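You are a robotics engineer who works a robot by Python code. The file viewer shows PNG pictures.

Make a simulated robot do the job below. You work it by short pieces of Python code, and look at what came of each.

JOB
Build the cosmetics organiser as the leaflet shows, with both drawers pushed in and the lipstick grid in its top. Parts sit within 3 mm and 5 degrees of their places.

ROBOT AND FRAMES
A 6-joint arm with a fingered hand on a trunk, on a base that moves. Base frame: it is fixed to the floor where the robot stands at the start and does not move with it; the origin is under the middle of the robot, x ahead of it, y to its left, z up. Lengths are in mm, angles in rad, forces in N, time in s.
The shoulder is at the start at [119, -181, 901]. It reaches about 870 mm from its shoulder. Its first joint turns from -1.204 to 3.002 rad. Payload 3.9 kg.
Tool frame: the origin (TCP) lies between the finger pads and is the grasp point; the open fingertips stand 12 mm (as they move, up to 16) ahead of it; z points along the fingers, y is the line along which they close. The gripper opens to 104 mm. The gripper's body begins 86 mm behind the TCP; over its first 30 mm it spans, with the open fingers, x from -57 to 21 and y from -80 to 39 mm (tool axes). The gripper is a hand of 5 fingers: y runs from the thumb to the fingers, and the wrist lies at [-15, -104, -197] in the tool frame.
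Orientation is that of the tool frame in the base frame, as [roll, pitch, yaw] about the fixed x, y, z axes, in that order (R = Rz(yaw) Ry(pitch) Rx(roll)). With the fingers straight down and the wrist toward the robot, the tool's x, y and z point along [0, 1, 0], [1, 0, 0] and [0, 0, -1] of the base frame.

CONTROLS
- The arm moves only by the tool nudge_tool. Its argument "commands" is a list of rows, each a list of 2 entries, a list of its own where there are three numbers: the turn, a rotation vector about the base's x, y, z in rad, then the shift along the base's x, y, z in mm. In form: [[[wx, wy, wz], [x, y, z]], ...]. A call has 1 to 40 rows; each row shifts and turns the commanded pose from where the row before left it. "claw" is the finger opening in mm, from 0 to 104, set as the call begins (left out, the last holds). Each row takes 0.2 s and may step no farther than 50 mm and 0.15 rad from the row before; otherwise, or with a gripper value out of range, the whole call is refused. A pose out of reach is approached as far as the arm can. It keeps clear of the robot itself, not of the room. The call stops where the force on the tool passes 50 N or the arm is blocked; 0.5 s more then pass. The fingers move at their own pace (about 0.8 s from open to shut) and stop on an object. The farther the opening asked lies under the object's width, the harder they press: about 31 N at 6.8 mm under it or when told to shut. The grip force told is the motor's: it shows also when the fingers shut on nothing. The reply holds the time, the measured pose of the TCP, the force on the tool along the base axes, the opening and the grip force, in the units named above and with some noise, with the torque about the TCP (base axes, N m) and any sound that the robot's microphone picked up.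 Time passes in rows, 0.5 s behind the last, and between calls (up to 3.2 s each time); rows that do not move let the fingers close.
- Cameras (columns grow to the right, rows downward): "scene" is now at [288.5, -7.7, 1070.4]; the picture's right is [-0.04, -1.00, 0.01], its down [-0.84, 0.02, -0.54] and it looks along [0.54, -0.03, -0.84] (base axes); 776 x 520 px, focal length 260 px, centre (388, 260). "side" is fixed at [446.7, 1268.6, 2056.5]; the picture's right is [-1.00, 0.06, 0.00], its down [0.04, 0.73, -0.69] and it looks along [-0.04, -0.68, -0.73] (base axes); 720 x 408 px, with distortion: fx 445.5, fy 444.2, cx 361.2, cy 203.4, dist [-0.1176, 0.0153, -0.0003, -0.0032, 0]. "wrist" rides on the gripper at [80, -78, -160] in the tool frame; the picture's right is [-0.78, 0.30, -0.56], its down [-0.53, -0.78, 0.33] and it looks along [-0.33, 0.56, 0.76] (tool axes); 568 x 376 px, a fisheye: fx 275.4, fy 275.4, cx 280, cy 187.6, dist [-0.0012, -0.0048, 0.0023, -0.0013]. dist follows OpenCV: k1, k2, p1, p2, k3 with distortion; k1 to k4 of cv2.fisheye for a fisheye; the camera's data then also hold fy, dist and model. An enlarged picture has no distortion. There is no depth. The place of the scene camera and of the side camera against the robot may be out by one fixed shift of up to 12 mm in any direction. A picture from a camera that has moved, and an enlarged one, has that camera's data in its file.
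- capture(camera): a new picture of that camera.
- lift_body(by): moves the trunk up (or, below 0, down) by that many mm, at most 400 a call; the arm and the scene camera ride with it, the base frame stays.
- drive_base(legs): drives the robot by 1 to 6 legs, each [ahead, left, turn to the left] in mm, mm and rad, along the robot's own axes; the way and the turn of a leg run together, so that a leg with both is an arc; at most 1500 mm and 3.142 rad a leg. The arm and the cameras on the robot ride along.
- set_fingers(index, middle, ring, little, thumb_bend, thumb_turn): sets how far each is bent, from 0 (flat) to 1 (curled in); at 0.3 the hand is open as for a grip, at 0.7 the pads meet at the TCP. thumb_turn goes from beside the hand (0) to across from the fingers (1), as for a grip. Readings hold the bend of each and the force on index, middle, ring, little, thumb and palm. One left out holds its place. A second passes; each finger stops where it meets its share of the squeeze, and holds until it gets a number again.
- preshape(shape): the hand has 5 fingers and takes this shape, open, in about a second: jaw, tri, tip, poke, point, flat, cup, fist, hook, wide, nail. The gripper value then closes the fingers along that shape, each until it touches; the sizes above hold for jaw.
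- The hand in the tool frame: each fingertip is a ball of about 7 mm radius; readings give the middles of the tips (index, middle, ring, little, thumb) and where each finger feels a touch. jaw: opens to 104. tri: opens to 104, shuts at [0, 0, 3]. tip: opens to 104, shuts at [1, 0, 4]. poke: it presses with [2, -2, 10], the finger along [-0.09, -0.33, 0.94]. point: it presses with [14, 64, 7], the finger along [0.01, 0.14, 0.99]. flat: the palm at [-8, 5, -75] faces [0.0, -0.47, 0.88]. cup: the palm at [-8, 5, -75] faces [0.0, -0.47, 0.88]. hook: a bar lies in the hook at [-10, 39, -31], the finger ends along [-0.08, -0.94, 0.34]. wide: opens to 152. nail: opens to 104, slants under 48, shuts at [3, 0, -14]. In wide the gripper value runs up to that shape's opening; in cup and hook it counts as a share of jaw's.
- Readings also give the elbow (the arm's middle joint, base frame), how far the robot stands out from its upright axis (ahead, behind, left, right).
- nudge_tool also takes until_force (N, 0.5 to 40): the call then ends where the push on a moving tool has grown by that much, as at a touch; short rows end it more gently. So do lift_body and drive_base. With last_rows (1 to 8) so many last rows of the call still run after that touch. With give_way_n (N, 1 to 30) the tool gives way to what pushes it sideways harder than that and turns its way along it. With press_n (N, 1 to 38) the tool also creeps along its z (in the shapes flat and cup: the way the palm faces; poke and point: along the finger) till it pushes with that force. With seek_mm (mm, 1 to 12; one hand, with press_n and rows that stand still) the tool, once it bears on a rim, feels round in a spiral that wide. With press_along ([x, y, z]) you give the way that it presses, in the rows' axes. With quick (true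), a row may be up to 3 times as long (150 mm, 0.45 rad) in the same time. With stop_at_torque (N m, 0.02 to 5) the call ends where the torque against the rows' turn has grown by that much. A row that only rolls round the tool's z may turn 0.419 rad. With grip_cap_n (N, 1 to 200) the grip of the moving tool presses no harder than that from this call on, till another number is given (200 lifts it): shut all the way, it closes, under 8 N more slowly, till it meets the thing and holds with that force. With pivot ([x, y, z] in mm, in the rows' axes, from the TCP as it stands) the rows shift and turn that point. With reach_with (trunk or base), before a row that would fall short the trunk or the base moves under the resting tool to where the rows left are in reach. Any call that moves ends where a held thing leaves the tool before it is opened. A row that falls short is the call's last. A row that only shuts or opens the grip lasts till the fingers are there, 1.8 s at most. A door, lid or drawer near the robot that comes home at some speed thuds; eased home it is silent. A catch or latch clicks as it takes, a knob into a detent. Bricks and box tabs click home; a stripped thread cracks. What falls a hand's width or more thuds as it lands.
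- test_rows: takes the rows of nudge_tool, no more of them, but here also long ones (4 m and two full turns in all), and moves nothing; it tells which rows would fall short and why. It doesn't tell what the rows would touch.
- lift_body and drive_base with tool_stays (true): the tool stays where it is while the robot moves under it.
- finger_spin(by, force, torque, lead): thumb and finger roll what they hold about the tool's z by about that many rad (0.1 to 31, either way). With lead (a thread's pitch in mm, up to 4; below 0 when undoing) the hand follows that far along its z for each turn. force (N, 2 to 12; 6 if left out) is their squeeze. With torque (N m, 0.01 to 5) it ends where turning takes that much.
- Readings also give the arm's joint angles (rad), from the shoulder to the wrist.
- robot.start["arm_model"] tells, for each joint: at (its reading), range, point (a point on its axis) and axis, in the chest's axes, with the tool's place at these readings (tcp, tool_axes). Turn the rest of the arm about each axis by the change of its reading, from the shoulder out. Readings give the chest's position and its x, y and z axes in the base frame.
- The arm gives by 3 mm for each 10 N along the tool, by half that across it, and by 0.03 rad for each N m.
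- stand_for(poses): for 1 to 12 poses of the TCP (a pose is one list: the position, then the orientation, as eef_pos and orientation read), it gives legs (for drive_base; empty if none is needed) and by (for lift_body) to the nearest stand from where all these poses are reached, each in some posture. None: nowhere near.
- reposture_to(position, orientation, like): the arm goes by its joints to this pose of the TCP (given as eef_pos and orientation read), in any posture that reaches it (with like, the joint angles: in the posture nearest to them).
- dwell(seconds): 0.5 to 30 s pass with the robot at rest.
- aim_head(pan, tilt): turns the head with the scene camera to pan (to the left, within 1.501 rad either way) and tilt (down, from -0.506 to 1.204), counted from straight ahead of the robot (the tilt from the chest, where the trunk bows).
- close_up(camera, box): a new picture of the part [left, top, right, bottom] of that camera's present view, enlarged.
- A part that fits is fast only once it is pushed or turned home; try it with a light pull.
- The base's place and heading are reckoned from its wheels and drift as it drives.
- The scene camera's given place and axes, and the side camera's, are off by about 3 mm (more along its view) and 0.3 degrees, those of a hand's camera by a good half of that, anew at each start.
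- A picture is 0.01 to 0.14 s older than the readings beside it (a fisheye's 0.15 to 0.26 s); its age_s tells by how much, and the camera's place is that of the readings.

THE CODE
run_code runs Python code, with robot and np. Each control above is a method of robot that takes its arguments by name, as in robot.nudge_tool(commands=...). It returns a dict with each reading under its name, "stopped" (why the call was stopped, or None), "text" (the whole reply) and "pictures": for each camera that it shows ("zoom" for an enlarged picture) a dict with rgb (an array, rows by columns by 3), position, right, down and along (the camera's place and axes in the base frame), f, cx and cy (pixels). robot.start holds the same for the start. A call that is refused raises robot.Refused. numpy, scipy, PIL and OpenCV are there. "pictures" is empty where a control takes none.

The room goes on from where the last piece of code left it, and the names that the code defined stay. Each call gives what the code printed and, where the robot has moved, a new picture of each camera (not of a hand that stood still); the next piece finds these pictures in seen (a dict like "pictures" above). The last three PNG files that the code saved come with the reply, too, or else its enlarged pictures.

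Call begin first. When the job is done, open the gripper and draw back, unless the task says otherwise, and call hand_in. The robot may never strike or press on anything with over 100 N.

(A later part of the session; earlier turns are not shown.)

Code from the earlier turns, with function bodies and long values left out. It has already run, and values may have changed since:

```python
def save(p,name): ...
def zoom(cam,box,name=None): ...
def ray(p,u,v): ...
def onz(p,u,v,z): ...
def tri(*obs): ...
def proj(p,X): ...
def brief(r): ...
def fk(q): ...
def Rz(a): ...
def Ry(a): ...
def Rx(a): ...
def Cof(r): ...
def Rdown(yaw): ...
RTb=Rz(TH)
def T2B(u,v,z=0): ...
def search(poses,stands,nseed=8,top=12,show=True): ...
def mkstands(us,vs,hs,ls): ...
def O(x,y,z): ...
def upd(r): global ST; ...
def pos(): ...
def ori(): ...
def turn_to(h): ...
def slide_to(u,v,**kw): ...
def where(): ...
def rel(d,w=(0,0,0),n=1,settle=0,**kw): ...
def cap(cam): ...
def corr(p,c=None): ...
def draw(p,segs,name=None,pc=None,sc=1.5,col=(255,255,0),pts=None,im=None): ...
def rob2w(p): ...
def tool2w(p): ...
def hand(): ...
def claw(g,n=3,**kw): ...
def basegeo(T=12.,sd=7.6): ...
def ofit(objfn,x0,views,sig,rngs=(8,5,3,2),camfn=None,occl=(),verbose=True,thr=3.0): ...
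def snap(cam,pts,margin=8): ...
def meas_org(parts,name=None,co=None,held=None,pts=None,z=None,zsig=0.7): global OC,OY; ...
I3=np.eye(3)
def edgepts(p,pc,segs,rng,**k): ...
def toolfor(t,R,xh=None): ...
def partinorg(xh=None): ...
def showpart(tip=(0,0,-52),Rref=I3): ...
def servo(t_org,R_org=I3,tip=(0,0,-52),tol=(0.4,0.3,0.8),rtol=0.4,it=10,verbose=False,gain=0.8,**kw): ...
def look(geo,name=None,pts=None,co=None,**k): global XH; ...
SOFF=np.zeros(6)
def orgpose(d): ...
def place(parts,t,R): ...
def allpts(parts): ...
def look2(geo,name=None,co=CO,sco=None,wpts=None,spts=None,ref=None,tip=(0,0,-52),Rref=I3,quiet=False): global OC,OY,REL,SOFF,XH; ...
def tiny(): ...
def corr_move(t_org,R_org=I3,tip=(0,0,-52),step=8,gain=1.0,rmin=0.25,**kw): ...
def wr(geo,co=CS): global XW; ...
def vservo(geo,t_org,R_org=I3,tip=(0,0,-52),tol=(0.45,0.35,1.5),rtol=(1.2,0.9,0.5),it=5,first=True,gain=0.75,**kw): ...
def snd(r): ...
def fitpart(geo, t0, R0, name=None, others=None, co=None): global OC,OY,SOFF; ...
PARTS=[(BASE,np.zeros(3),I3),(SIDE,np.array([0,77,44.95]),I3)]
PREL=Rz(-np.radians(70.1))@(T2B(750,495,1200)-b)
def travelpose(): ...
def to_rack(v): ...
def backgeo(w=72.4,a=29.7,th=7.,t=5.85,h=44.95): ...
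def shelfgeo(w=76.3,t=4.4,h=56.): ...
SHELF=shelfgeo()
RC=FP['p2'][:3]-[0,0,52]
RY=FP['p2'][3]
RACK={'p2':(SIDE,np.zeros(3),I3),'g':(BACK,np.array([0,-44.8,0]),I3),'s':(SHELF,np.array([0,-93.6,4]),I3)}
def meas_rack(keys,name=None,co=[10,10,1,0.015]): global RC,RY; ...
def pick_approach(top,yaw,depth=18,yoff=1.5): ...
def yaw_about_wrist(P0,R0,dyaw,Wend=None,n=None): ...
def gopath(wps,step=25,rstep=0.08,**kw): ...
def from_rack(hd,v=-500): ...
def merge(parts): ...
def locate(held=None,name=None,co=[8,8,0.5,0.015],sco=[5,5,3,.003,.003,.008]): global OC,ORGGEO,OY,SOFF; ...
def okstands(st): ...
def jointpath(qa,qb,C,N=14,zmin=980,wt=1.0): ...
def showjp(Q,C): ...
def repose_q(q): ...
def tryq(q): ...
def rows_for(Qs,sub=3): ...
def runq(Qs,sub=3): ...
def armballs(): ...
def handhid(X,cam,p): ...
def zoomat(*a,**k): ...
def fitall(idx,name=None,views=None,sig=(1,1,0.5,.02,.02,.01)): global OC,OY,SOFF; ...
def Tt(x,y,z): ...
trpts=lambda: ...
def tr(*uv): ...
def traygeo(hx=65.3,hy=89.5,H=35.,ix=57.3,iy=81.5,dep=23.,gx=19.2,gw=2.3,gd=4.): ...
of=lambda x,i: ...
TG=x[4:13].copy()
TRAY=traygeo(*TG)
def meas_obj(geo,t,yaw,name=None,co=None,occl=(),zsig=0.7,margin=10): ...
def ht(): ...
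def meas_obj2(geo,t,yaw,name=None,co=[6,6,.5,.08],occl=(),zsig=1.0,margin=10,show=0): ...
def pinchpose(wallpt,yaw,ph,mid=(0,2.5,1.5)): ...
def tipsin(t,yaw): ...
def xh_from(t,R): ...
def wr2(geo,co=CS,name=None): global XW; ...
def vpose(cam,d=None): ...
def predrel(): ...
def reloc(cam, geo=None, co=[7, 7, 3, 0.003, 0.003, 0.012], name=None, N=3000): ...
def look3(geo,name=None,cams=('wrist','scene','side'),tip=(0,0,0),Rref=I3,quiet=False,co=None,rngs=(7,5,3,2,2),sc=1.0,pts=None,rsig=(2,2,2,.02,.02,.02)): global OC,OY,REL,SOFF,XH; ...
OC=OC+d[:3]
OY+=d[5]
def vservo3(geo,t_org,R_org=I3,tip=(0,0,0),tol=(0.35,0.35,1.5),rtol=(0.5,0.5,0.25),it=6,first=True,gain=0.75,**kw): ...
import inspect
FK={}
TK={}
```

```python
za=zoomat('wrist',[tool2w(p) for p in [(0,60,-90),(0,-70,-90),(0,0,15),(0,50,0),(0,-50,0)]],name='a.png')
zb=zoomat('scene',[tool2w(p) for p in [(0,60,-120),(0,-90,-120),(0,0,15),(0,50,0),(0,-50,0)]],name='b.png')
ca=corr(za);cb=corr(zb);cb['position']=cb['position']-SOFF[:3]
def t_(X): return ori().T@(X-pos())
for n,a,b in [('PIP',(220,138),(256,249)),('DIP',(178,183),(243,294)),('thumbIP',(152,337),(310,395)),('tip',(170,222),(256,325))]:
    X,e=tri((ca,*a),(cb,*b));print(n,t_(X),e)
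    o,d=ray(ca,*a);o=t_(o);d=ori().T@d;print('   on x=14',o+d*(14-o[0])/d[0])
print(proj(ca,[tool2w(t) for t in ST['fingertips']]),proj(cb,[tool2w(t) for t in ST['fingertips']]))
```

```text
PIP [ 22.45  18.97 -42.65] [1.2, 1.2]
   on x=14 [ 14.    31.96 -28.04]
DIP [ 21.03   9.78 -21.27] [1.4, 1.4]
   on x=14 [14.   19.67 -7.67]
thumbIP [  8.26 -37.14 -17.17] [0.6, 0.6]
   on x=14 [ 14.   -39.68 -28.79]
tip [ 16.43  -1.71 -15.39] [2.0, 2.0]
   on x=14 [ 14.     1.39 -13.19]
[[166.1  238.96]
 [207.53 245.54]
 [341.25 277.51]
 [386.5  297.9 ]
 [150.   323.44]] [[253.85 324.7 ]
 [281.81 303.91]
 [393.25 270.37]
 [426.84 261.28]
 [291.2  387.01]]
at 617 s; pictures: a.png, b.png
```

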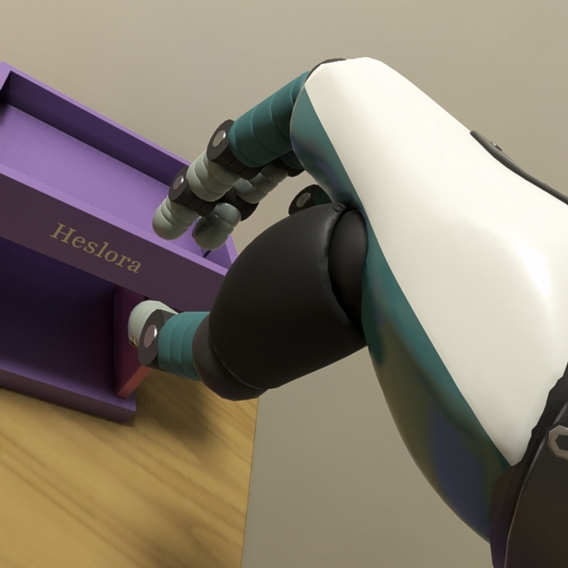

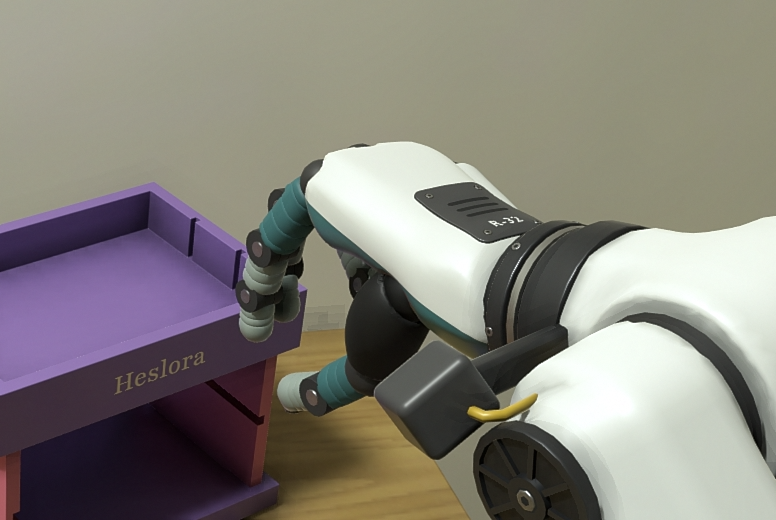

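```python
def Rh(yaw,ph,thumb_up):
    X=np.array([np.cos(yaw),np.sin(yaw),0]);Z=np.array([0,0,1.])
    z=X*np.cos(ph)-Z*np.sin(ph);up=X*np.sin(ph)+Z*np.cos(ph);y=-up if thumb_up else up
    return np.stack([np.cross(y,z),y,z],1)
st=okstands(mkstands(np.arange(-400,101,80),np.arange(-760,-250,80),range(-20,91,20),[0,100,200,320]))
print(len(st))
for nm,R in [('B0',Rh(OY,0,True)),('B15',Rh(OY,np.radians(15),True)),('A28',Rh(OY,np.radians(28),False))]:
    print(nm);o=search([(O(-175,0,45),R),(O(-120,0,45),R),(O(-65,0,45),R),(O(-175,0,120),R)],st,top=8)
print(robot.start['arm_model'])
```

```text
1056
B0
uv [ -80. -440.] hd 20 lift 320 clr 158 mar 0.68 sg 0.17 [ 0.14  0.6   1.19 -1.9   0.59 -0.82] [ 0.13  0.74  1.42 -2.01  0.7  -0.5 ]
uv [  -0. -440.] hd 20 lift 320 clr 157 mar 0.80 sg 0.16 [-0.16  0.72  1.48 -1.9   0.46 -0.62] [-0.2   0.96  1.7  -2.02  0.51 -0.22]
uv [ -80. -520.] hd 20 lift 320 clr 156 mar 0.54 sg 0.17 [ 0.16  0.46  1.32 -2.24  0.63 -0.56] [ 0.17  0.57  1.55 -2.32  0.8  -0.31]
uv [-160. -680.] hd 60 lift 320 clr 158 mar 0.40 sg 0.17 [-0.28  0.7   1.59 -0.1  -0.57 -2.11] [-0.43  0.98  1.82 -0.03 -0.7  -1.88]
uv [   0. -360.] hd 0 lift 320 clr 158 mar 0.40 sg 0.27 [ 0.26  0.28  1.49  0.84 -0.97  2.42] [ 0.27  0.33  1.7   0.8  -1.12  2.6 ]
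uv [  -0. -440.] hd 0 lift 320 clr 152 mar 0.52 sg 0.22 [ 0.22  0.29  1.29 -2.14  0.82 -0.95] [ 0.24  0.36  1.51 -2.23  0.98 -0.71]
uv [ -80. -360.] hd 20 lift 320 clr 158 mar 0.45 sg 0.14 [ 0.15  0.69  1.01 -1.56  0.61 -1.13] [ 0.1   0.85  1.24 -1.66  0.65 -0.81]
uv [  -0. -520.] hd 20 lift 320 clr 151 mar 0.49 sg 0.20 [-0.1   0.56  1.62 -2.31  0.58 -0.34] [-0.08  0.72  1.84 -2.37  0.74 -0.05]
B15
uv [   0. -360.] hd 20 lift 320 clr 202 mar 0.74 sg 0.23 [-0.11  0.93  1.39 -1.85  0.73 -0.54] [-0.18  1.17  1.56 -1.76  0.72 -0.34]
uv [  -0. -440.] hd 20 lift 320 clr 191 mar 0.51 sg 0.29 [-0.05  0.79  1.56 -2.17  0.85 -0.29] [-0.04  0.97  1.73 -2.11  0.93 -0.1 ]
uv [-160. -520.] hd 40 lift 320 clr 205 mar 0.57 sg 0.19 [ 0.1   0.87  1.21 -2.14  0.76 -0.2 ] [ 0.08  1.03  1.39 -2.09  0.86 -0.03]
uv [ -80. -440.] hd 20 lift 320 clr 200 mar 0.48 sg 0.24 [ 0.25  0.63  1.26 -2.22  0.94 -0.5 ] [ 0.27  0.74  1.43 -2.21  1.09 -0.34]
uv [ -80. -360.] hd 20 lift 320 clr 205 mar 0.50 sg 0.17 [ 0.25  0.75  1.08 -1.98  0.88 -0.72] [ 0.25  0.87  1.26 -1.97  1.   -0.54]
uv [-240. -520.] hd 40 lift 200 clr 184 mar 0.44 sg 0.15 [ 0.44  0.99  1.18 -2.09  1.02 -0.21] [ 0.53  1.07  1.26 -2.06  1.16 -0.15]
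uv [ -80. -360.] hd 20 lift 200 clr 156 mar 0.65 sg 0.21 [ 0.23  1.06  1.44 -1.85  0.99 -0.39] [ 0.3   1.19  1.51 -1.78  1.09 -0.29]
uv [-160. -360.] hd 20 lift 200 clr 179 mar 0.42 sg 0.15 [ 0.62  0.81  1.09 -2.08  1.16 -0.6 ] [ 0.71  0.87  1.18 -2.09  1.31 -0.51]
A28
uv [  80. -600.] hd 20 lift 320 clr 54 mar 0.37 sg 0.25 [-0.3   0.03  1.58 -0.4   0.51  0.42] [-0.35  0.06  1.83 -0.57  0.33  0.64]
uv [   0. -600.] hd 20 lift 320 clr 54 mar 0.40 sg 0.22 [-0.06  0.06  1.37 -0.41  0.5   0.46] [-0.11  0.1   1.62 -0.61  0.32  0.72]
uv [  80. -520.] hd 20 lift 320 clr 54 mar 0.56 sg 0.21 [-0.34  0.25  1.58 -0.15  0.55  0.38] [-0.42  0.34  1.89 -0.03  0.32  0.34]
uv [  -0. -520.] hd 20 lift 320 clr 54 mar 0.56 sg 0.26 [-0.09  0.25  1.34 -0.26  0.56  0.5 ] [-0.16  0.32  1.63 -0.28  0.34  0.6 ]
uv [  80. -440.] hd 20 lift 320 clr 54 mar 0.62 sg 0.10 [-0.37  0.45  1.5   0.07  0.65  0.37] [-0.53  0.68  1.89  0.59  0.45  0.01]
uv [  -0. -440.] hd 20 lift 320 clr 54 mar 0.70 sg 0.20 [-0.09  0.42  1.24 -0.13  0.67  0.54] [-0.2   0.54  1.58  0.03  0.43  0.5 ]
uv [   0. -360.] hd 20 lift 320 clr 54 mar 0.50 sg 0.13 [-0.04  0.55  1.03 -0.08  0.85  0.62] [-0.22  0.71  1.42  0.16  0.6   0.55]
uv [   0. -680.] hd 20 lift 320 clr 54 mar 0.25 sg 0.20 [-0.03 -0.13  1.34 -0.53  0.48  0.39] [-0.07 -0.12  1.57 -0.84  0.32  0.72]
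{'at': [1.70135, 2.12249, 0.0, 2.25898, 2.35637, -1.74865, 0.57997], 'range': [[-1.15192, 2.96706], [-0.40143, 2.56563], [0.0, 0.0], [0.03491, 2.51327], [-2.86234, 2.86234], [-2.00713, 2.00713], [-3.00197, 3.00197]], 'point': [[38.1, -108.4, 0.9], [38.0, -178.1, 1.1], [-13.7, -262.6, -5.4], [-138.3, -459.7, 8.8], [-130.6, -426.6, 104.4], [-67.7, -366.2, 301.1], [-19.1, -366.5, 275.4]], 'axis': [[-0.0015, -1.0, 0.0032], [0.1316, -0.0034, -0.9913], [0.0, 0.0, 0.0], [-0.8435, 0.525, -0.1137], [0.2292, 0.5432, 0.8077], [0.2531, -0.8345, 0.4894], [0.8845, -0.0053, -0.4664]], 'slides': [False, False, False, False, False, False, False], 'tcp': [110.8, -352.5, 167.0], 'tool_axes': [[0.003, 1.0, -0.0057], [0.9049, -0.0003, 0.4257], [0.4257, -0.0064, -0.9048]]}
at 617 s; pictures: none, as the robot has not moved
```

```python
print(RC,RTb.T@RC,np.degrees(RY),{k:(v[1],np.round(v[2],2).tolist()) for k,v in RACK.items()})
print(SHELF[1])
top=RC+Rz(RY)@RACK['s'][1];print(top,RTb.T@top)
st=okstands(mkstands([0,50,100],np.arange(50,431,50),range(10,91,15),[150,212,270,330,400]))
for nm,R in [('0',Rdown(RY+np.pi/2)),('-10',Rdown(RY+np.pi/2)@Rx(np.radians(10))),('-20',Rdown(RY+np.pi/2)@Rx(np.radians(20))),('opp',Rdown(RY-np.pi/2)),('opp+15',Rdown(RY-np.pi/2)@Rx(np.radians(-15)))]:
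    print(nm,RTb.T@(top+[0,0,-15]+R@[-15,-104,-197]));o=search([(top+[0,0,-15],R),(top+[0,0,60],R),(top+[0,0,170],R)],st,top=5)
```

```text
[672.8  577.97 837.43] [762.94 452.36 837.43] 5.210181015825994 {'p2': (array([0., 0., 0.]), [[1.0, 0.0, 0.0], [0.0, 1.0, 0.0], [0.0, 0.0, 1.0]]), 'g': (array([  0. , -44.8,   0. ]), [[1.0, 0.0, 0.0], [0.0, 1.0, 0.0], [0.0, 0.0, 1.0]]), 's': (array([  0. , -93.6,   4. ]), [[1.0, 0.0, 0.0], [0.0, 1.0, 0.0], [0.0, 0.0, 1.0]])}
[[[-76.3  -2.2 -56. ]
  [ 76.3   2.2  56. ]]]
[681.29 484.76 841.43] [755.12 359.09 841.43]
0 [ 761.39  254.2  1023.43]
uv [  0. 350.] hd 70 lift 330 clr 52 mar 0.51 sg 0.04 [ 0.58  0.95  0.54  1.41 -1.24 -1.38] [ 0.19  1.39  1.15  1.84 -1.24 -0.92]
uv [ -0. 300.] hd 55 lift 270 clr 50 mar 0.26 sg 0.02 [ 1.1   0.59  0.41  0.91 -1.34 -1.32] [ 1.14  0.67  0.93  0.93 -1.74 -0.94]
uv [ -0. 300.] hd 70 lift 330 clr 50 mar 0.45 sg 0.03 [ 0.72  0.86  0.48  1.27 -1.23 -1.35] [ 0.46  1.19  1.16  1.53 -1.38 -0.82]
uv [100. 300.] hd 25 lift 212 clr 50 mar 0.05 sg 0.26 [ 1.04 -0.04  1.01  0.58 -1.66 -1.06] [ 1.3  -0.03  1.11  0.64 -1.96 -0.84]
uv [ 50. 400.] hd 40 lift 212 clr 50 mar 0.02 sg 0.24 [ 0.9   0.52  1.11  0.99 -1.67 -1.06] [ 1.21  0.55  1.19  1.   -1.99 -0.84]
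-10 [ 764.37  289.86 1038.49]
uv [100. 150.] hd 70 lift 150 clr 73 mar 0.11 sg 0.11 [-0.51  2.32  1.57  2.75 -0.49 -0.79] [-0.15  2.39  1.48  2.7  -0.9  -0.64]
uv [ -0. 300.] hd 70 lift 150 clr 73 mar 0.29 sg 0.07 [-0.39  1.95  1.2   2.57 -0.88 -1.05] [-0.08  2.09  1.09  2.52 -1.26 -0.91]
uv [100. 400.] hd 40 lift 212 clr 73 mar 0.12 sg 0.30 [-1.01  2.45  1.32  0.32  0.65  1.28] [-0.62  2.43  1.28 -0.05  0.96  1.67]
uv [ 50. 200.] hd 70 lift 150 clr 73 mar 0.11 sg 0.12 [-0.51  2.19  1.39  2.76 -0.65 -0.94] [-0.16  2.28  1.3   2.66 -1.04 -0.76]
uv [ 50. 400.] hd 40 lift 150 clr 69 mar 0.08 sg 0.25 [-0.87  2.45  1.15  0.2   0.86  1.42] [-0.58  2.49  0.98  0.02  1.22  1.67]
-20 [ 767.54  327.59 1047.12]
uv [100. 250.] hd 70 lift 212 clr 110 mar 0.43 sg 0.08 [-0.65  2.13  1.61  2.33 -0.54 -0.58] [-0.11  2.08  1.64  2.2  -1.05 -0.42]
uv [ 50. 300.] hd 70 lift 212 clr 107 mar 0.31 sg 0.09 [-0.7   2.08  1.36  2.56 -0.67 -0.9 ] [-0.12  2.01  1.43  2.21 -1.16 -0.62]
uv [100. 400.] hd 55 lift 150 clr 97 mar 0.33 sg 0.10 [-0.27  2.03  1.73  2.16 -0.8  -0.66] [ 0.02  2.24  1.58  2.45 -1.17 -0.75]
uv [ 50. 400.] hd 55 lift 212 clr 97 mar 0.18 sg 0.23 [-0.97  2.15  1.09 -0.15  0.8   1.62] [-0.52  2.16  1.04 -0.48  1.18  1.88]
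uv [100. 300.] hd 55 lift 212 clr 96 mar 0.22 sg 0.27 [-0.94  2.33  1.31 -0.13  0.61  1.81] [-0.53  2.33  1.27 -0.4   1.    2.07]
opp [ 748.86  463.98 1023.43]
uv [100. 350.] hd 70 lift 212 clr 112 mar 0.19 sg 0.27 [-0.85  2.16  1.25 -1.16  1.34 -0.58] [-0.31  2.12  1.3  -1.34  1.82 -0.68]
uv [100. 300.] hd 70 lift 212 clr 111 mar 0.19 sg 0.30 [-0.96  2.31  1.16 -0.98  1.32 -0.61] [-0.49  2.29  1.21 -1.14  1.73 -0.69]
uv [ 50. 400.] hd 70 lift 212 clr 96 mar 0.18 sg 0.22 [-0.89  2.07  1.06 -1.19  1.35 -0.77] [-0.3   2.03  1.11 -1.47  1.82 -0.88]
uv [100. 250.] hd 70 lift 150 clr 106 mar 0.15 sg 0.32 [-0.74  2.37  1.19 -0.97  1.46 -0.6 ] [-0.39  2.41  1.11 -1.04  1.84 -0.76]
uv [ 50. 350.] hd 70 lift 212 clr 96 mar 0.15 sg 0.25 [-1.01  2.21  0.99 -1.01  1.34 -0.78] [-0.5   2.19  1.03 -1.25  1.75 -0.87]
opp+15 [752.82 511.25 989.8 ]
uv [100. 350.] hd 70 lift 212 clr 81 mar 0.10 sg 0.26 [-1.03  2.47  1.48  2.14 -1.35  2.87] [-0.51  2.37  1.61  2.03 -1.78  2.81]
uv [100. 350.] hd 70 lift 212 clr 103 mar 0.07 sg 0.29 [-1.08  2.35  1.08 -1.06  1.48 -0.62] [-0.56  2.29  1.2  -1.29  1.87 -0.72]
uv [100. 400.] hd 70 lift 212 clr 87 mar 0.05 sg 0.23 [-0.93  2.28  1.6   1.93 -1.4   2.94] [-0.31  2.11  1.73  1.8  -1.95  2.87]
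uv [100. 400.] hd 70 lift 212 clr 106 mar 0.05 sg 0.28 [-0.98  2.21  1.18 -1.22  1.48 -0.59] [-0.38  2.12  1.29 -1.5   1.96 -0.71]
uv [100. 350.] hd 70 lift 150 clr 80 mar 0.05 sg 0.27 [-0.66  2.32  1.67  1.98 -1.54  2.94] [-0.22  2.32  1.66  1.98 -1.96  2.79]
at 617 s; pictures: none, as the robot has not moved
```

```python
top=RC+Rz(RY)@RACK['s'][1]+[0,0,56]
st=okstands(mkstands([0,50,100],np.arange(100,431,50),range(25,91,15),[150,212,270,330,400]))
for nm,R in [('0',Rdown(RY+np.pi/2)),('-8',Rdown(RY+np.pi/2)@Rx(np.radians(8))),('opp',Rdown(RY-np.pi/2))]:
    print(nm,RTb.T@(top+[0,0,-15]+R@[-15,-104,-197]));o=search([(top+[0,0,-18],R),(top+[0,0,30],R),(top+[0,0,110],R)],st,top=10)
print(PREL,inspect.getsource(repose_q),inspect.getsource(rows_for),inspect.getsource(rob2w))
```

```text
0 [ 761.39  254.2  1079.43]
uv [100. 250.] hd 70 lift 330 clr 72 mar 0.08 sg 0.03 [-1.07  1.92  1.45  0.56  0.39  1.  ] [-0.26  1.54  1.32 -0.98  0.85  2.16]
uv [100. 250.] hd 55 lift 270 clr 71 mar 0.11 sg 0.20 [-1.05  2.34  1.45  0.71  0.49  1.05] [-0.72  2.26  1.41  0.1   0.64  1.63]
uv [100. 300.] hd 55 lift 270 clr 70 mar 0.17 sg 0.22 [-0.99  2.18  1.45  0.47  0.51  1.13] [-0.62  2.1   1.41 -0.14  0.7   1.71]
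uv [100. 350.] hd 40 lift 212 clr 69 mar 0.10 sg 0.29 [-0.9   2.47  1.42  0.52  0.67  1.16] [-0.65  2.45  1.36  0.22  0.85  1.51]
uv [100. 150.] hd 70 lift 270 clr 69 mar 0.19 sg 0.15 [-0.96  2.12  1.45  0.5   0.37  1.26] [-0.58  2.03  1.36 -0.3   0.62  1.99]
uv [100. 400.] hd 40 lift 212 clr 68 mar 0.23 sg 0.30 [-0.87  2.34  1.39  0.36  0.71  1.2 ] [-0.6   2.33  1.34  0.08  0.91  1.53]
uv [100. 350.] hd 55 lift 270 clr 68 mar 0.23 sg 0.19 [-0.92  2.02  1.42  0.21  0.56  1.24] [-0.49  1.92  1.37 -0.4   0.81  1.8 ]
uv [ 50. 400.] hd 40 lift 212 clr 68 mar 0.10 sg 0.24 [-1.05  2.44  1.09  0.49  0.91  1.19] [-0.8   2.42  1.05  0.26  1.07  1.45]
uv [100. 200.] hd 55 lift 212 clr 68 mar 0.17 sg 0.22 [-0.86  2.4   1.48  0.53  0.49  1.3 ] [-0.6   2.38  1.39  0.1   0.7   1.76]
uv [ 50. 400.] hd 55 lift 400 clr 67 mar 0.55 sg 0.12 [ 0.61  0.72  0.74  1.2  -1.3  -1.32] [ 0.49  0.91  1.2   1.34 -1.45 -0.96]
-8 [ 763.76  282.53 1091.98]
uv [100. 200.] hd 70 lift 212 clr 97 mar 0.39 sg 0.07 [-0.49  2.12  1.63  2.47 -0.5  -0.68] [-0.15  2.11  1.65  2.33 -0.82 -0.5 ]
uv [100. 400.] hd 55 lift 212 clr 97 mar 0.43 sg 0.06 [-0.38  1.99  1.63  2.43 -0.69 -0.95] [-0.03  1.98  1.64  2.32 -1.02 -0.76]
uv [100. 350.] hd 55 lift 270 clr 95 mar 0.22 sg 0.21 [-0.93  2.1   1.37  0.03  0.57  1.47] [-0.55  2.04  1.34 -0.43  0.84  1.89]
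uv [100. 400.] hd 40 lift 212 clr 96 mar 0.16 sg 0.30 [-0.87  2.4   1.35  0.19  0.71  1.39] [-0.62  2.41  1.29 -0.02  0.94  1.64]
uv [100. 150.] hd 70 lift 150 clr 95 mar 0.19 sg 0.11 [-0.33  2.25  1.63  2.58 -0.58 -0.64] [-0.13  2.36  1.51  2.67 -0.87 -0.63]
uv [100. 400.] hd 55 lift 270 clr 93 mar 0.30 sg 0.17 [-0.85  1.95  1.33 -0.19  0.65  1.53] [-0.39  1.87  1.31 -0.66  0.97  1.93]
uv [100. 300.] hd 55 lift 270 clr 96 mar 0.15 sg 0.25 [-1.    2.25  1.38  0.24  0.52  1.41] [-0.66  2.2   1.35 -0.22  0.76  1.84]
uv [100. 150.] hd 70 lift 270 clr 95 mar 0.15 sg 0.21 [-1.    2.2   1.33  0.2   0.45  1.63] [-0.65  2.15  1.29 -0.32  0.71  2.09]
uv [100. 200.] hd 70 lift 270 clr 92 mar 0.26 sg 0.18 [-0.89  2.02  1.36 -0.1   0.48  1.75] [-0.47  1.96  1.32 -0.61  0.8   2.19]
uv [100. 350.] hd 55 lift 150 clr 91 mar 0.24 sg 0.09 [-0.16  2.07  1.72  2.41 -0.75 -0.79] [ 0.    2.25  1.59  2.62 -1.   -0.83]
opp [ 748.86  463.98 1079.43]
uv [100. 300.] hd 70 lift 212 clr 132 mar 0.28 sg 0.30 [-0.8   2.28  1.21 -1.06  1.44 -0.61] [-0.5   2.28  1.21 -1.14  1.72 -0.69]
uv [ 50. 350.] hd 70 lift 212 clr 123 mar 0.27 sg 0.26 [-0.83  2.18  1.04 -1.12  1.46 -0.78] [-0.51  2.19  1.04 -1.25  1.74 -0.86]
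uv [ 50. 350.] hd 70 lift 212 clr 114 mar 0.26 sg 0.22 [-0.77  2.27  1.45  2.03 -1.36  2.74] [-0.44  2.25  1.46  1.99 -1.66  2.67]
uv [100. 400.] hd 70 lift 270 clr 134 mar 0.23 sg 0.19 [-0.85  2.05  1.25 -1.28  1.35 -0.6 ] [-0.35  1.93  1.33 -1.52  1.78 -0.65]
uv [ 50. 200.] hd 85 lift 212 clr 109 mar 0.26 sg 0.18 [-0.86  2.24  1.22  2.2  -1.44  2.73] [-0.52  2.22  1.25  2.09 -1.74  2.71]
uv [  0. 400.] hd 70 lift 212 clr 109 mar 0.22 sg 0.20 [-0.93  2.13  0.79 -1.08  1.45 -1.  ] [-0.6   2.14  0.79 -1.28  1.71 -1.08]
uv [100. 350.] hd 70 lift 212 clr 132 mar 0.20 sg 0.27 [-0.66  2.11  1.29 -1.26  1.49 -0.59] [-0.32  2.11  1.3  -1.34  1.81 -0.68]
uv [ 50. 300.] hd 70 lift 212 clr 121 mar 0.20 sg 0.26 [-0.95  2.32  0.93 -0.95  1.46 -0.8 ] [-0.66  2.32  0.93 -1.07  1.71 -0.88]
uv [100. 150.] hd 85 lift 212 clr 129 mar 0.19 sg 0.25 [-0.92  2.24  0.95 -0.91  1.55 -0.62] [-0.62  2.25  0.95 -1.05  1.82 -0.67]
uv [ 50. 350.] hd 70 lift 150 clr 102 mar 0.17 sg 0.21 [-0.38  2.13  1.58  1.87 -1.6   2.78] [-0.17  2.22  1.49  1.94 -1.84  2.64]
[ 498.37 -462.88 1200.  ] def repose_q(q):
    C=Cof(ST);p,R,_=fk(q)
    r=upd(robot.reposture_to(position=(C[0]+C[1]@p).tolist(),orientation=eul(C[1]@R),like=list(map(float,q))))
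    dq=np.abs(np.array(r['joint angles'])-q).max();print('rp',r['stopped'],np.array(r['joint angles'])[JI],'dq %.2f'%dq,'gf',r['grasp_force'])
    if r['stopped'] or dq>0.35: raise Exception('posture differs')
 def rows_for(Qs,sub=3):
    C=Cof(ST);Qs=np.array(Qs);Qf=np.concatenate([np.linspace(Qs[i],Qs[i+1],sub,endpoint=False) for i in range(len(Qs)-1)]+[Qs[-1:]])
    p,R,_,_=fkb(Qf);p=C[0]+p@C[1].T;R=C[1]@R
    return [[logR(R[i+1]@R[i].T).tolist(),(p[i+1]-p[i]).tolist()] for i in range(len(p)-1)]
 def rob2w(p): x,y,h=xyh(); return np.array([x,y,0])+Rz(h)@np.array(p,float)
at 617 s; pictures: none, as the robot has not moved
```

```python
Rs=Rdown(RY-np.pi/2)@Rx(np.radians(-6))@Ry(np.radians(5))
for p in [[-15,-104,-197],[80,-78,-160]]: print(RTb.T@(top+[0,0,-15]+Rs@p))
S=mkstands([100],[270,300,330],[65,70,75],[180,212,240])
o=search([(top+[0,0,-18],Rs),(top+[0,0,30],Rs),(top+[0,0,110],Rs),(top+[0,0,130],Rdown(RY-np.pi/2)@Ry(np.radians(5)))],S,top=10,nseed=16)
```

```text
[ 733.46  485.14 1065.43]
[ 828.57  448.23 1039.73]
uv [100. 300.] hd 75 lift 240 clr 117 mar 0.23 sg 0.28 [-0.9   2.23  1.21 -1.16  1.44 -0.48] [-0.37  2.11  1.31 -1.35  1.78 -0.54]
uv [100. 330.] hd 70 lift 212 clr 116 mar 0.23 sg 0.31 [-0.78  2.27  1.28 -1.2   1.47 -0.49] [-0.32  2.19  1.33 -1.32  1.78 -0.6 ]
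uv [100. 330.] hd 70 lift 240 clr 116 mar 0.23 sg 0.31 [-0.93  2.31  1.22 -1.13  1.4  -0.5 ] [-0.43  2.2   1.32 -1.29  1.7  -0.58]
uv [100. 270.] hd 75 lift 212 clr 116 mar 0.22 sg 0.31 [-0.83  2.28  1.19 -1.12  1.5  -0.49] [-0.38  2.22  1.25 -1.25  1.79 -0.57]
uv [100. 300.] hd 70 lift 212 clr 115 mar 0.21 sg 0.32 [-0.86  2.36  1.21 -1.09  1.46 -0.51] [-0.42  2.29  1.27 -1.2   1.72 -0.61]
uv [100. 300.] hd 70 lift 180 clr 115 mar 0.20 sg 0.33 [-0.69  2.32  1.28 -1.16  1.54 -0.51] [-0.29  2.29  1.28 -1.23  1.8  -0.64]
uv [100. 270.] hd 75 lift 240 clr 116 mar 0.18 sg 0.30 [-0.97  2.32  1.14 -1.05  1.43 -0.5 ] [-0.49  2.22  1.24 -1.22  1.71 -0.55]
uv [100. 300.] hd 70 lift 240 clr 116 mar 0.16 sg 0.31 [-0.99  2.39  1.16 -1.03  1.4  -0.53] [-0.53  2.3   1.26 -1.17  1.66 -0.59]
uv [100. 330.] hd 65 lift 180 clr 114 mar 0.16 sg 0.34 [-0.72  2.39  1.29 -1.13  1.49 -0.54] [-0.34  2.36  1.29 -1.18  1.74 -0.68]
uv [100. 330.] hd 70 lift 180 clr 115 mar 0.14 sg 0.31 [-0.61  2.22  1.34 -1.28  1.57 -0.49] [-0.18  2.19  1.33 -1.35  1.86 -0.63]
at 617 s; pictures: none, as the robot has not moved
```

```python
rel(Rz(OY)@np.array([-40,0,60.]),n=3)
slide_to(-220,-470)
upd(robot.lift_body(by=320-169));where()
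S0=mkstands([100],[320],[70],[212])[0]
Rtr=Rdown(RY-np.pi/2)@Ry(np.radians(15))
o=search([(top+[0,0,-18],Rs),(top+[0,0,110],Rs),(top+[0,0,180],Rtr)],[S0],top=5,nseed=30)
qtr=[x for x in o if x[1][0][4]<0][0][1][-1];print(qtr)
C=Cof(ST);p,R,_=fk(qtr);print(RTb.T@(C[0]+C[1]@p))
```

```text
robot uv [-222.24 -468.53] hd 21.4 lift 320.0 q [ 0.55  0.73  1.97  0.73 -1.13  0.26] tcp uv [ 427.58 -704.96 1179.1 ] elbow uv [  19.38 -832.82 1067.3 ]
uv [100. 320.] hd 70 lift 212 clr 116 mar 0.22 sg 0.32 [-0.81  2.3   1.26 -1.16  1.47 -0.5 ] [-0.22  2.27  1.41 -1.37  1.79 -0.48]
[-0.22  2.27  0.    1.41 -1.37  1.79 -0.48]
[ 223.27 -938.96 1216.65]
at 622 s; pictures: scene, wrist, side
```

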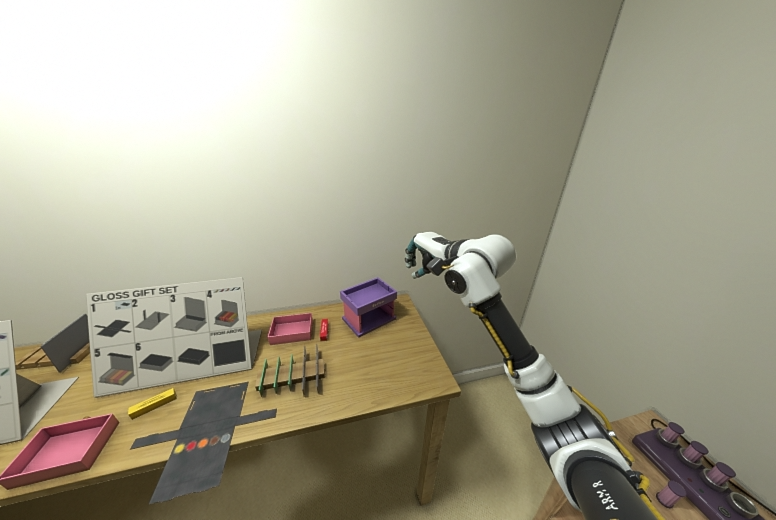

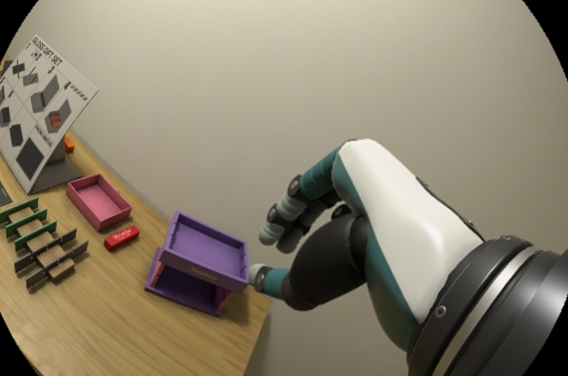

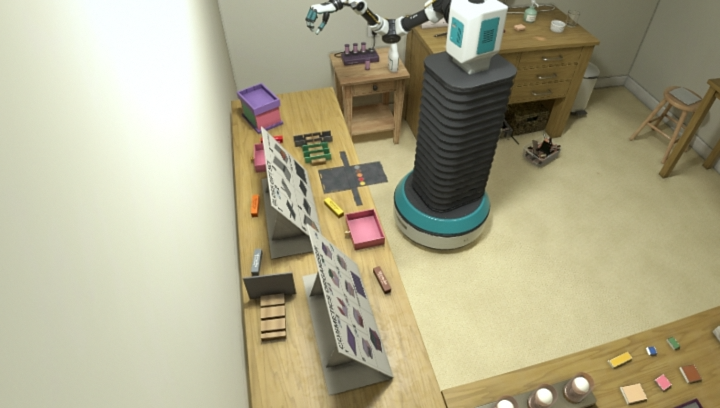

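```python
turn_to(np.radians(55))
repose_q(qtr);where()
upd(robot.preshape(shape='tri'));claw(30);hand()
turn_to(np.radians(70));where()
upd(robot.aim_head(pan=-0.9,tilt=0.6))
```

```text
rp None [-0.21  2.27  1.42 -1.37  1.8  -0.47] dq 0.01 gf 0.1
robot uv [-224.07 -470.84] hd 54.7 lift 320.0 q [-0.21  2.27  1.42 -1.37  1.8  -0.47] tcp uv [ 406.74 -614.67 1217.4 ] elbow uv [ 149.76 -708.98 1464.2 ]
tri gap 29.1 bend [0.58, 0.59, 0.95, 0.96, 0.59, 1.0] ff [0.0, 0.0, 0.0, 0.0, 0.0, 0.1] tips [[9.0, 22.5, 4.4], [-9.4, 21.7, 4.4], [-25.1, -6.9, -55.9], [-37.6, -8.0, -61.7], [-0.4, -22.4, 3.3]]
robot uv [-222.88 -470.44] hd 70.5 lift 320.0 q [-0.21  2.27  1.42 -1.37  1.8  -0.48] tcp uv [ 423.81 -438.96 1216.4 ] elbow uv [ 202.39 -602.29 1463.  ]
at 636 s; pictures: scene, wrist, side
```

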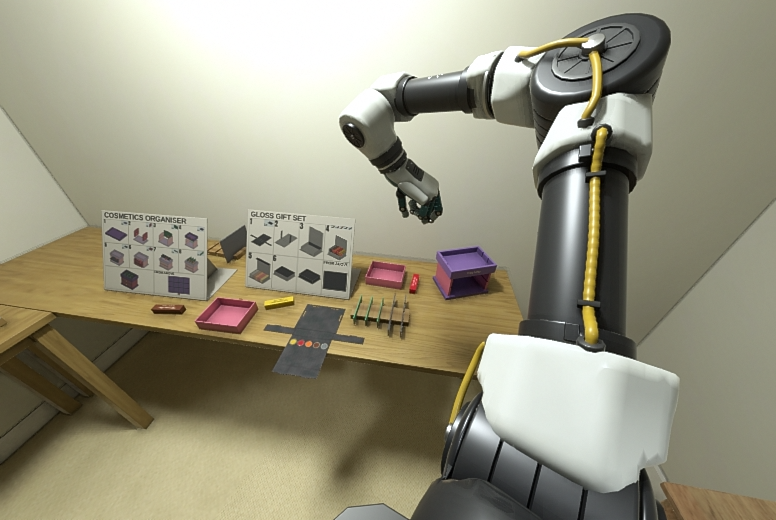

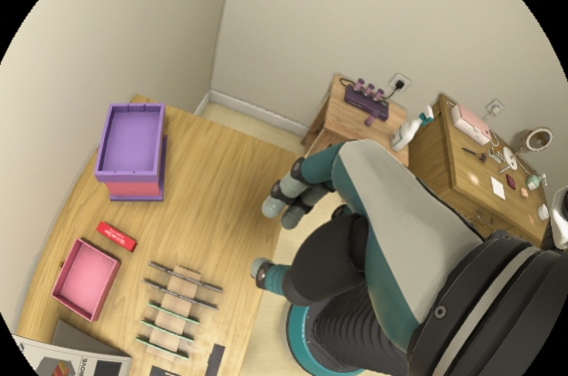

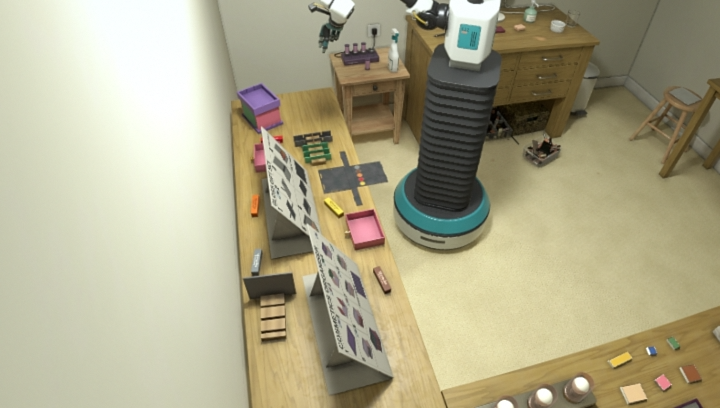

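```python
slide_to(-100,-400);slide_to(-100,320);where()
s=cap('scene');save(s,'s.png')
print(proj(s,[T2B(620,300,1043),T2B(620,717,1043),T2B(520,300,782),T2B(520,717,782)]))
```

```text
robot uv [-102.15  327.11] hd 70.9 lift 320.0 q [-0.21  2.27  1.42 -1.37  1.8  -0.48] tcp uv [ 543.85  358.1  1216.3 ] elbow uv [ 325.17  194.79 1463.8 ]
[[433.52 262.9 ]
 [296.95 248.11]
 [423.07 348.17]
 [298.27 329.49]]
at 643 s; pictures: scene, wrist, side, s.png
```

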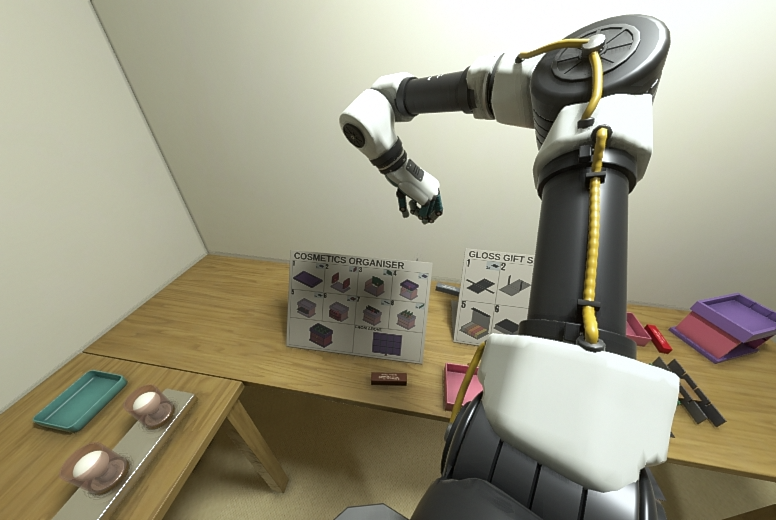

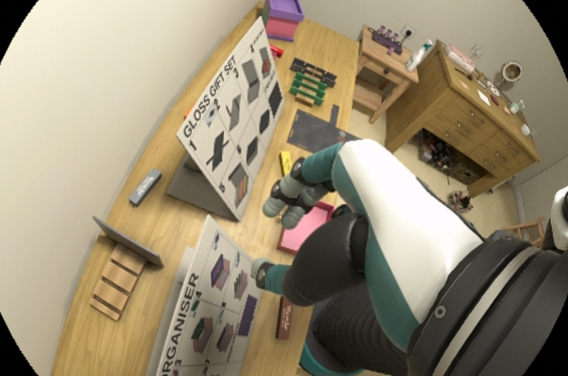

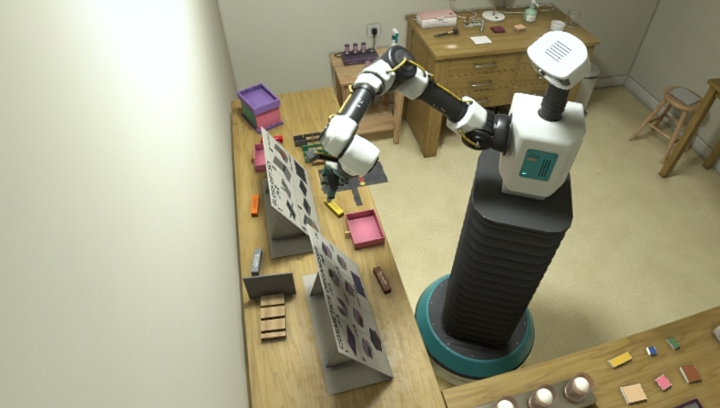

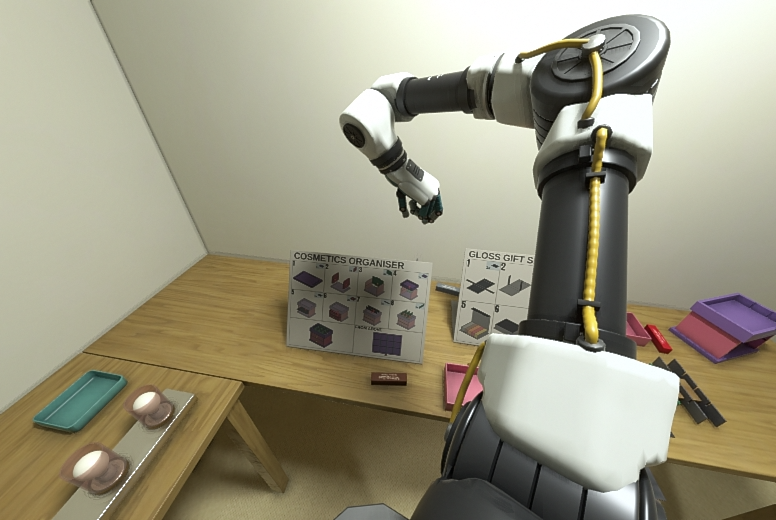

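```python
print(RTb.T@onz(corr(s),282,491,0),RTb.T@onz(corr(s),243,382,782),[ (k,ST[k]) for k in ST if 'out' in k or 'stand' in k])
z=zoom('scene',[286,286,426,362],'a.png')
```

```text
Traceback (most recent call last):
  File "code127", line 1, in <module>
    print(RTb.T@onz(corr(s),282,491,0),RTb.T@onz(corr(s),243,382,782),[ (k,ST[k]) for k in ST if 'out' in k or 'stand' in k])
                    ~~~~^^^
  File "code20", line 9, in corr
    c=CAL[p['cam']] if c is None else c
          ~^^^^^^^
KeyError: 'cam'
at 643 s; pictures: none, as the robot has not moved
```

```python
print(RTb.T@onz(s,282,491,0),RTb.T@onz(s,243,382,782),list(ST.keys()))
print(ST['text'][-700:])
z=zoom('scene',[286,286,426,362],'a.png')
```

```text
[262.   824.38   0.  ] [322.18 786.78 782.  ] ['stopped', 'text', 'clock', 'eef_pos', 'orientation', 'force', 'moment', 'finger_gap', 'grasp_force', 'shape', 'bend', 'finger forces', 'fingertips', 'joint angles', 'elbow', 'trunk travel left (down, up)', 'robot x, y, heading', 'stands out', 'chest position', 'chest axes', 'head pan, tilt', 'pictures']
, -0.29, 0.089]
force: [0.4, 0.6, 0.0]
moment: [-0.03, 0.0, 0.0]
finger_gap: 29.7
grasp_force: 0.1
shape: tri
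bend: [0.58, 0.59, 0.95, 0.96, 0.59, 1.0]
finger forces: [0.1, 0.0, 0.1, 0.1, 0.0, 0.0]
fingertips: [[9.0, 22.5, 4.4], [-9.4, 21.7, 4.4], [-25.1, -6.9, -55.9], [-37.6, -8.0, -61.7], [-0.7, -23.3, 2.8]]
joint angles: [-0.209, 2.269, 0.0, 1.417, -1.372, 1.796, -0.478]
elbow: [286.4, 248.3, 1463.8]
trunk travel left (down, up): [-366.0, 91.0]
robot x, y, heading: [-157.4, 304.4, 1.238]
stands out: [443.0, 289.0, 286.0, 580.0]
chest position: [-158.8, 275.5, 1262.3]
chest axes: [[0.3261, 0.945, -0.0232], [-0.9453, 0.3263, 0.0042], [0.0115, 0.0206, 0.9997]]
head pan, tilt: [-0.899, 0.602]
at 643 s; pictures: a.png
```

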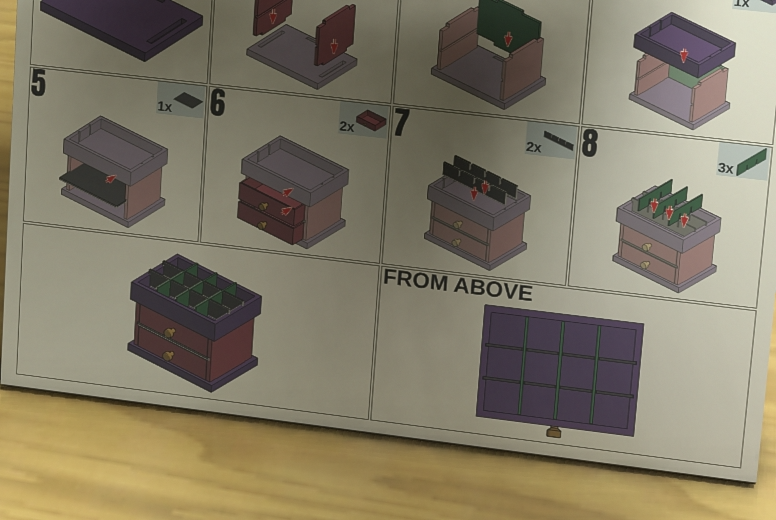

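```python
slide_to(40,320);slide_to(100,320);where()
upd(robot.lift_body(by=-108));where()
z=meas_rack(['s'],'a.png')
s=cap('wrist');s['cam']='wrist';save(s,'b.png')
```

```text
Traceback (most recent call last):
  File "code129", line 1, in <module>
    slide_to(40,320);slide_to(100,320);where()
                     ~~~~~~~~^^^^^^^^^
  File "code16", line 15, in slide_to
    if r['stopped']: raise Exception(r['text'])
                     ^^^^^^^^^^^^^^^^^^^^^^^^^^
Exception: clock: 647.4
eef_pos: [660.9, 477.3, 1212.5]
orientation: [-3.061, -0.292, 0.086]
force: [0.2, 0.6, 0.4]
moment: [-0.01, 0.01, 0.04]
finger_gap: 29.7
grasp_force: 0.1
shape: tri
bend: [0.58, 0.59, 0.95, 0.96, 0.59, 1.0]
finger forces: [0.0, 0.1, 0.1, 0.0, 0.0, 0.0]
fingertips: [[9.0, 22.5, 4.4], [-9.4, 21.7, 4.4], [-25.1, -6.9, -55.9], [-37.6, -8.0, -61.7], [-0.7, -23.3, 2.8]]
joint angles: [-0.215, 2.264, 0.0, 1.417, -1.377, 1.792, -0.476]
elbow: [471.8, 277.7, 1464.1]
the trunk leant on something, up to 212 N
trunk travel left (down, up): [-366.0, 91.0]
robot x, y, heading: [27.5, 327.4, 1.232]
stands out: [444.0, 326.0, 286.0, 582.0]
chest position: [25.3, 307.0, 1262.8]
chest axes: [[0.3274, 0.9446, -0.024], [-0.9448, 0.3276, 0.0041], [0.0117, 0.0213, 0.9997]]
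head pan, tilt: [-0.899, 0.602]
hardest press of base, trunk or arm so far: 94 N
stops so far: 1
stopped in leg 1: the robot was blocked (trunk on something outside, right, 0.78 m up); the commanded pose is now the measured one
at 647 s; hardest press of base, trunk or arm so far: 94 N; pictures: scene, wrist, side
```

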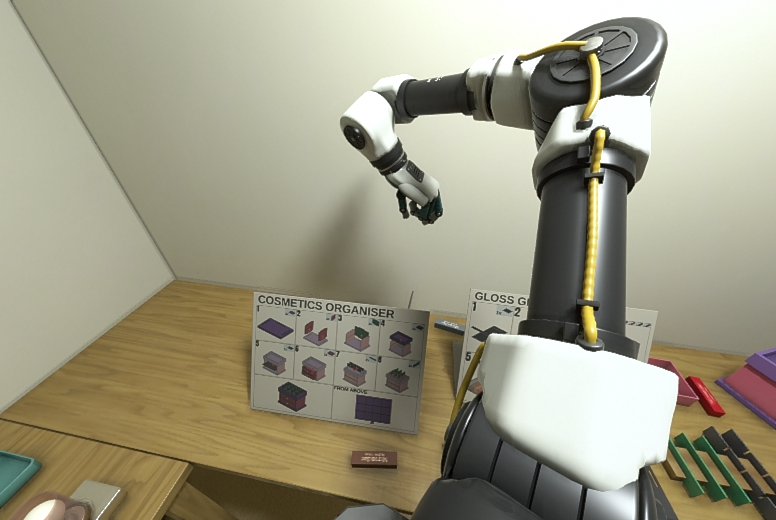

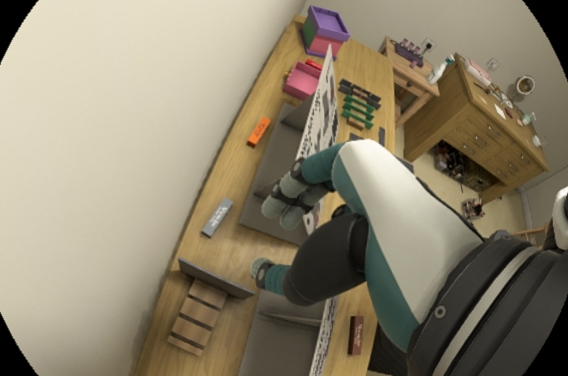

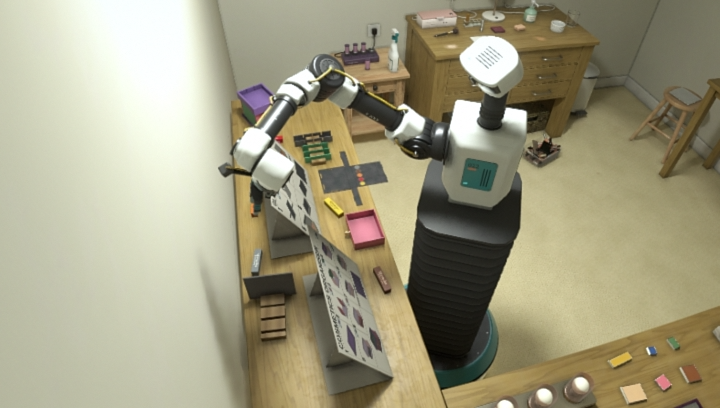

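```python
slide_to(35,318);where();print(ST['text'][-420:])
RC0=RC.copy()
z=meas_rack(['s'],'a.png')
s=cap('scene');s['cam']='scene';save(s,'b.png')
for c in ['side']:
    s2=cap(c);s2['cam']=c;im=draw(s2,[(T2B(339,-842,782),T2B(339,760,782))],'c.png',sc=1.5)
```

```text
robot uv [ 37.88 317.34] hd 70.8 lift 320.0 q [-0.21  2.26  1.42 -1.38  1.79 -0.48] tcp uv [ 682.39  354.29 1213.7 ] elbow uv [ 463.35  191.85 1459.3 ]
0, 1.415, -1.379, 1.792, -0.478]
elbow: [423.0, 269.4, 1459.3]
trunk travel left (down, up): [-366.0, 91.0]
robot x, y, heading: [-17.8, 319.1, 1.236]
stands out: [443.0, 316.0, 284.0, 580.0]
chest position: [-24.0, 296.7, 1262.3]
chest axes: [[0.3276, 0.9445, -0.0232], [-0.9448, 0.3277, 0.0027], [0.0102, 0.0211, 0.9997]]
head pan, tilt: [-0.899, 0.602]
hardest press of base, trunk or arm so far: 94 N
stops so far: 1
coarse 0.61
fit [(106, 0.44, 0.64)] rack [761.83 446.35 837.41] 4.41424109398988 delta [-0.05 -6.11 -0.02]
at 649 s; hardest press of base, trunk or arm so far: 94 N; pictures: scene, wrist, side, a.png, b.png, c.png
```

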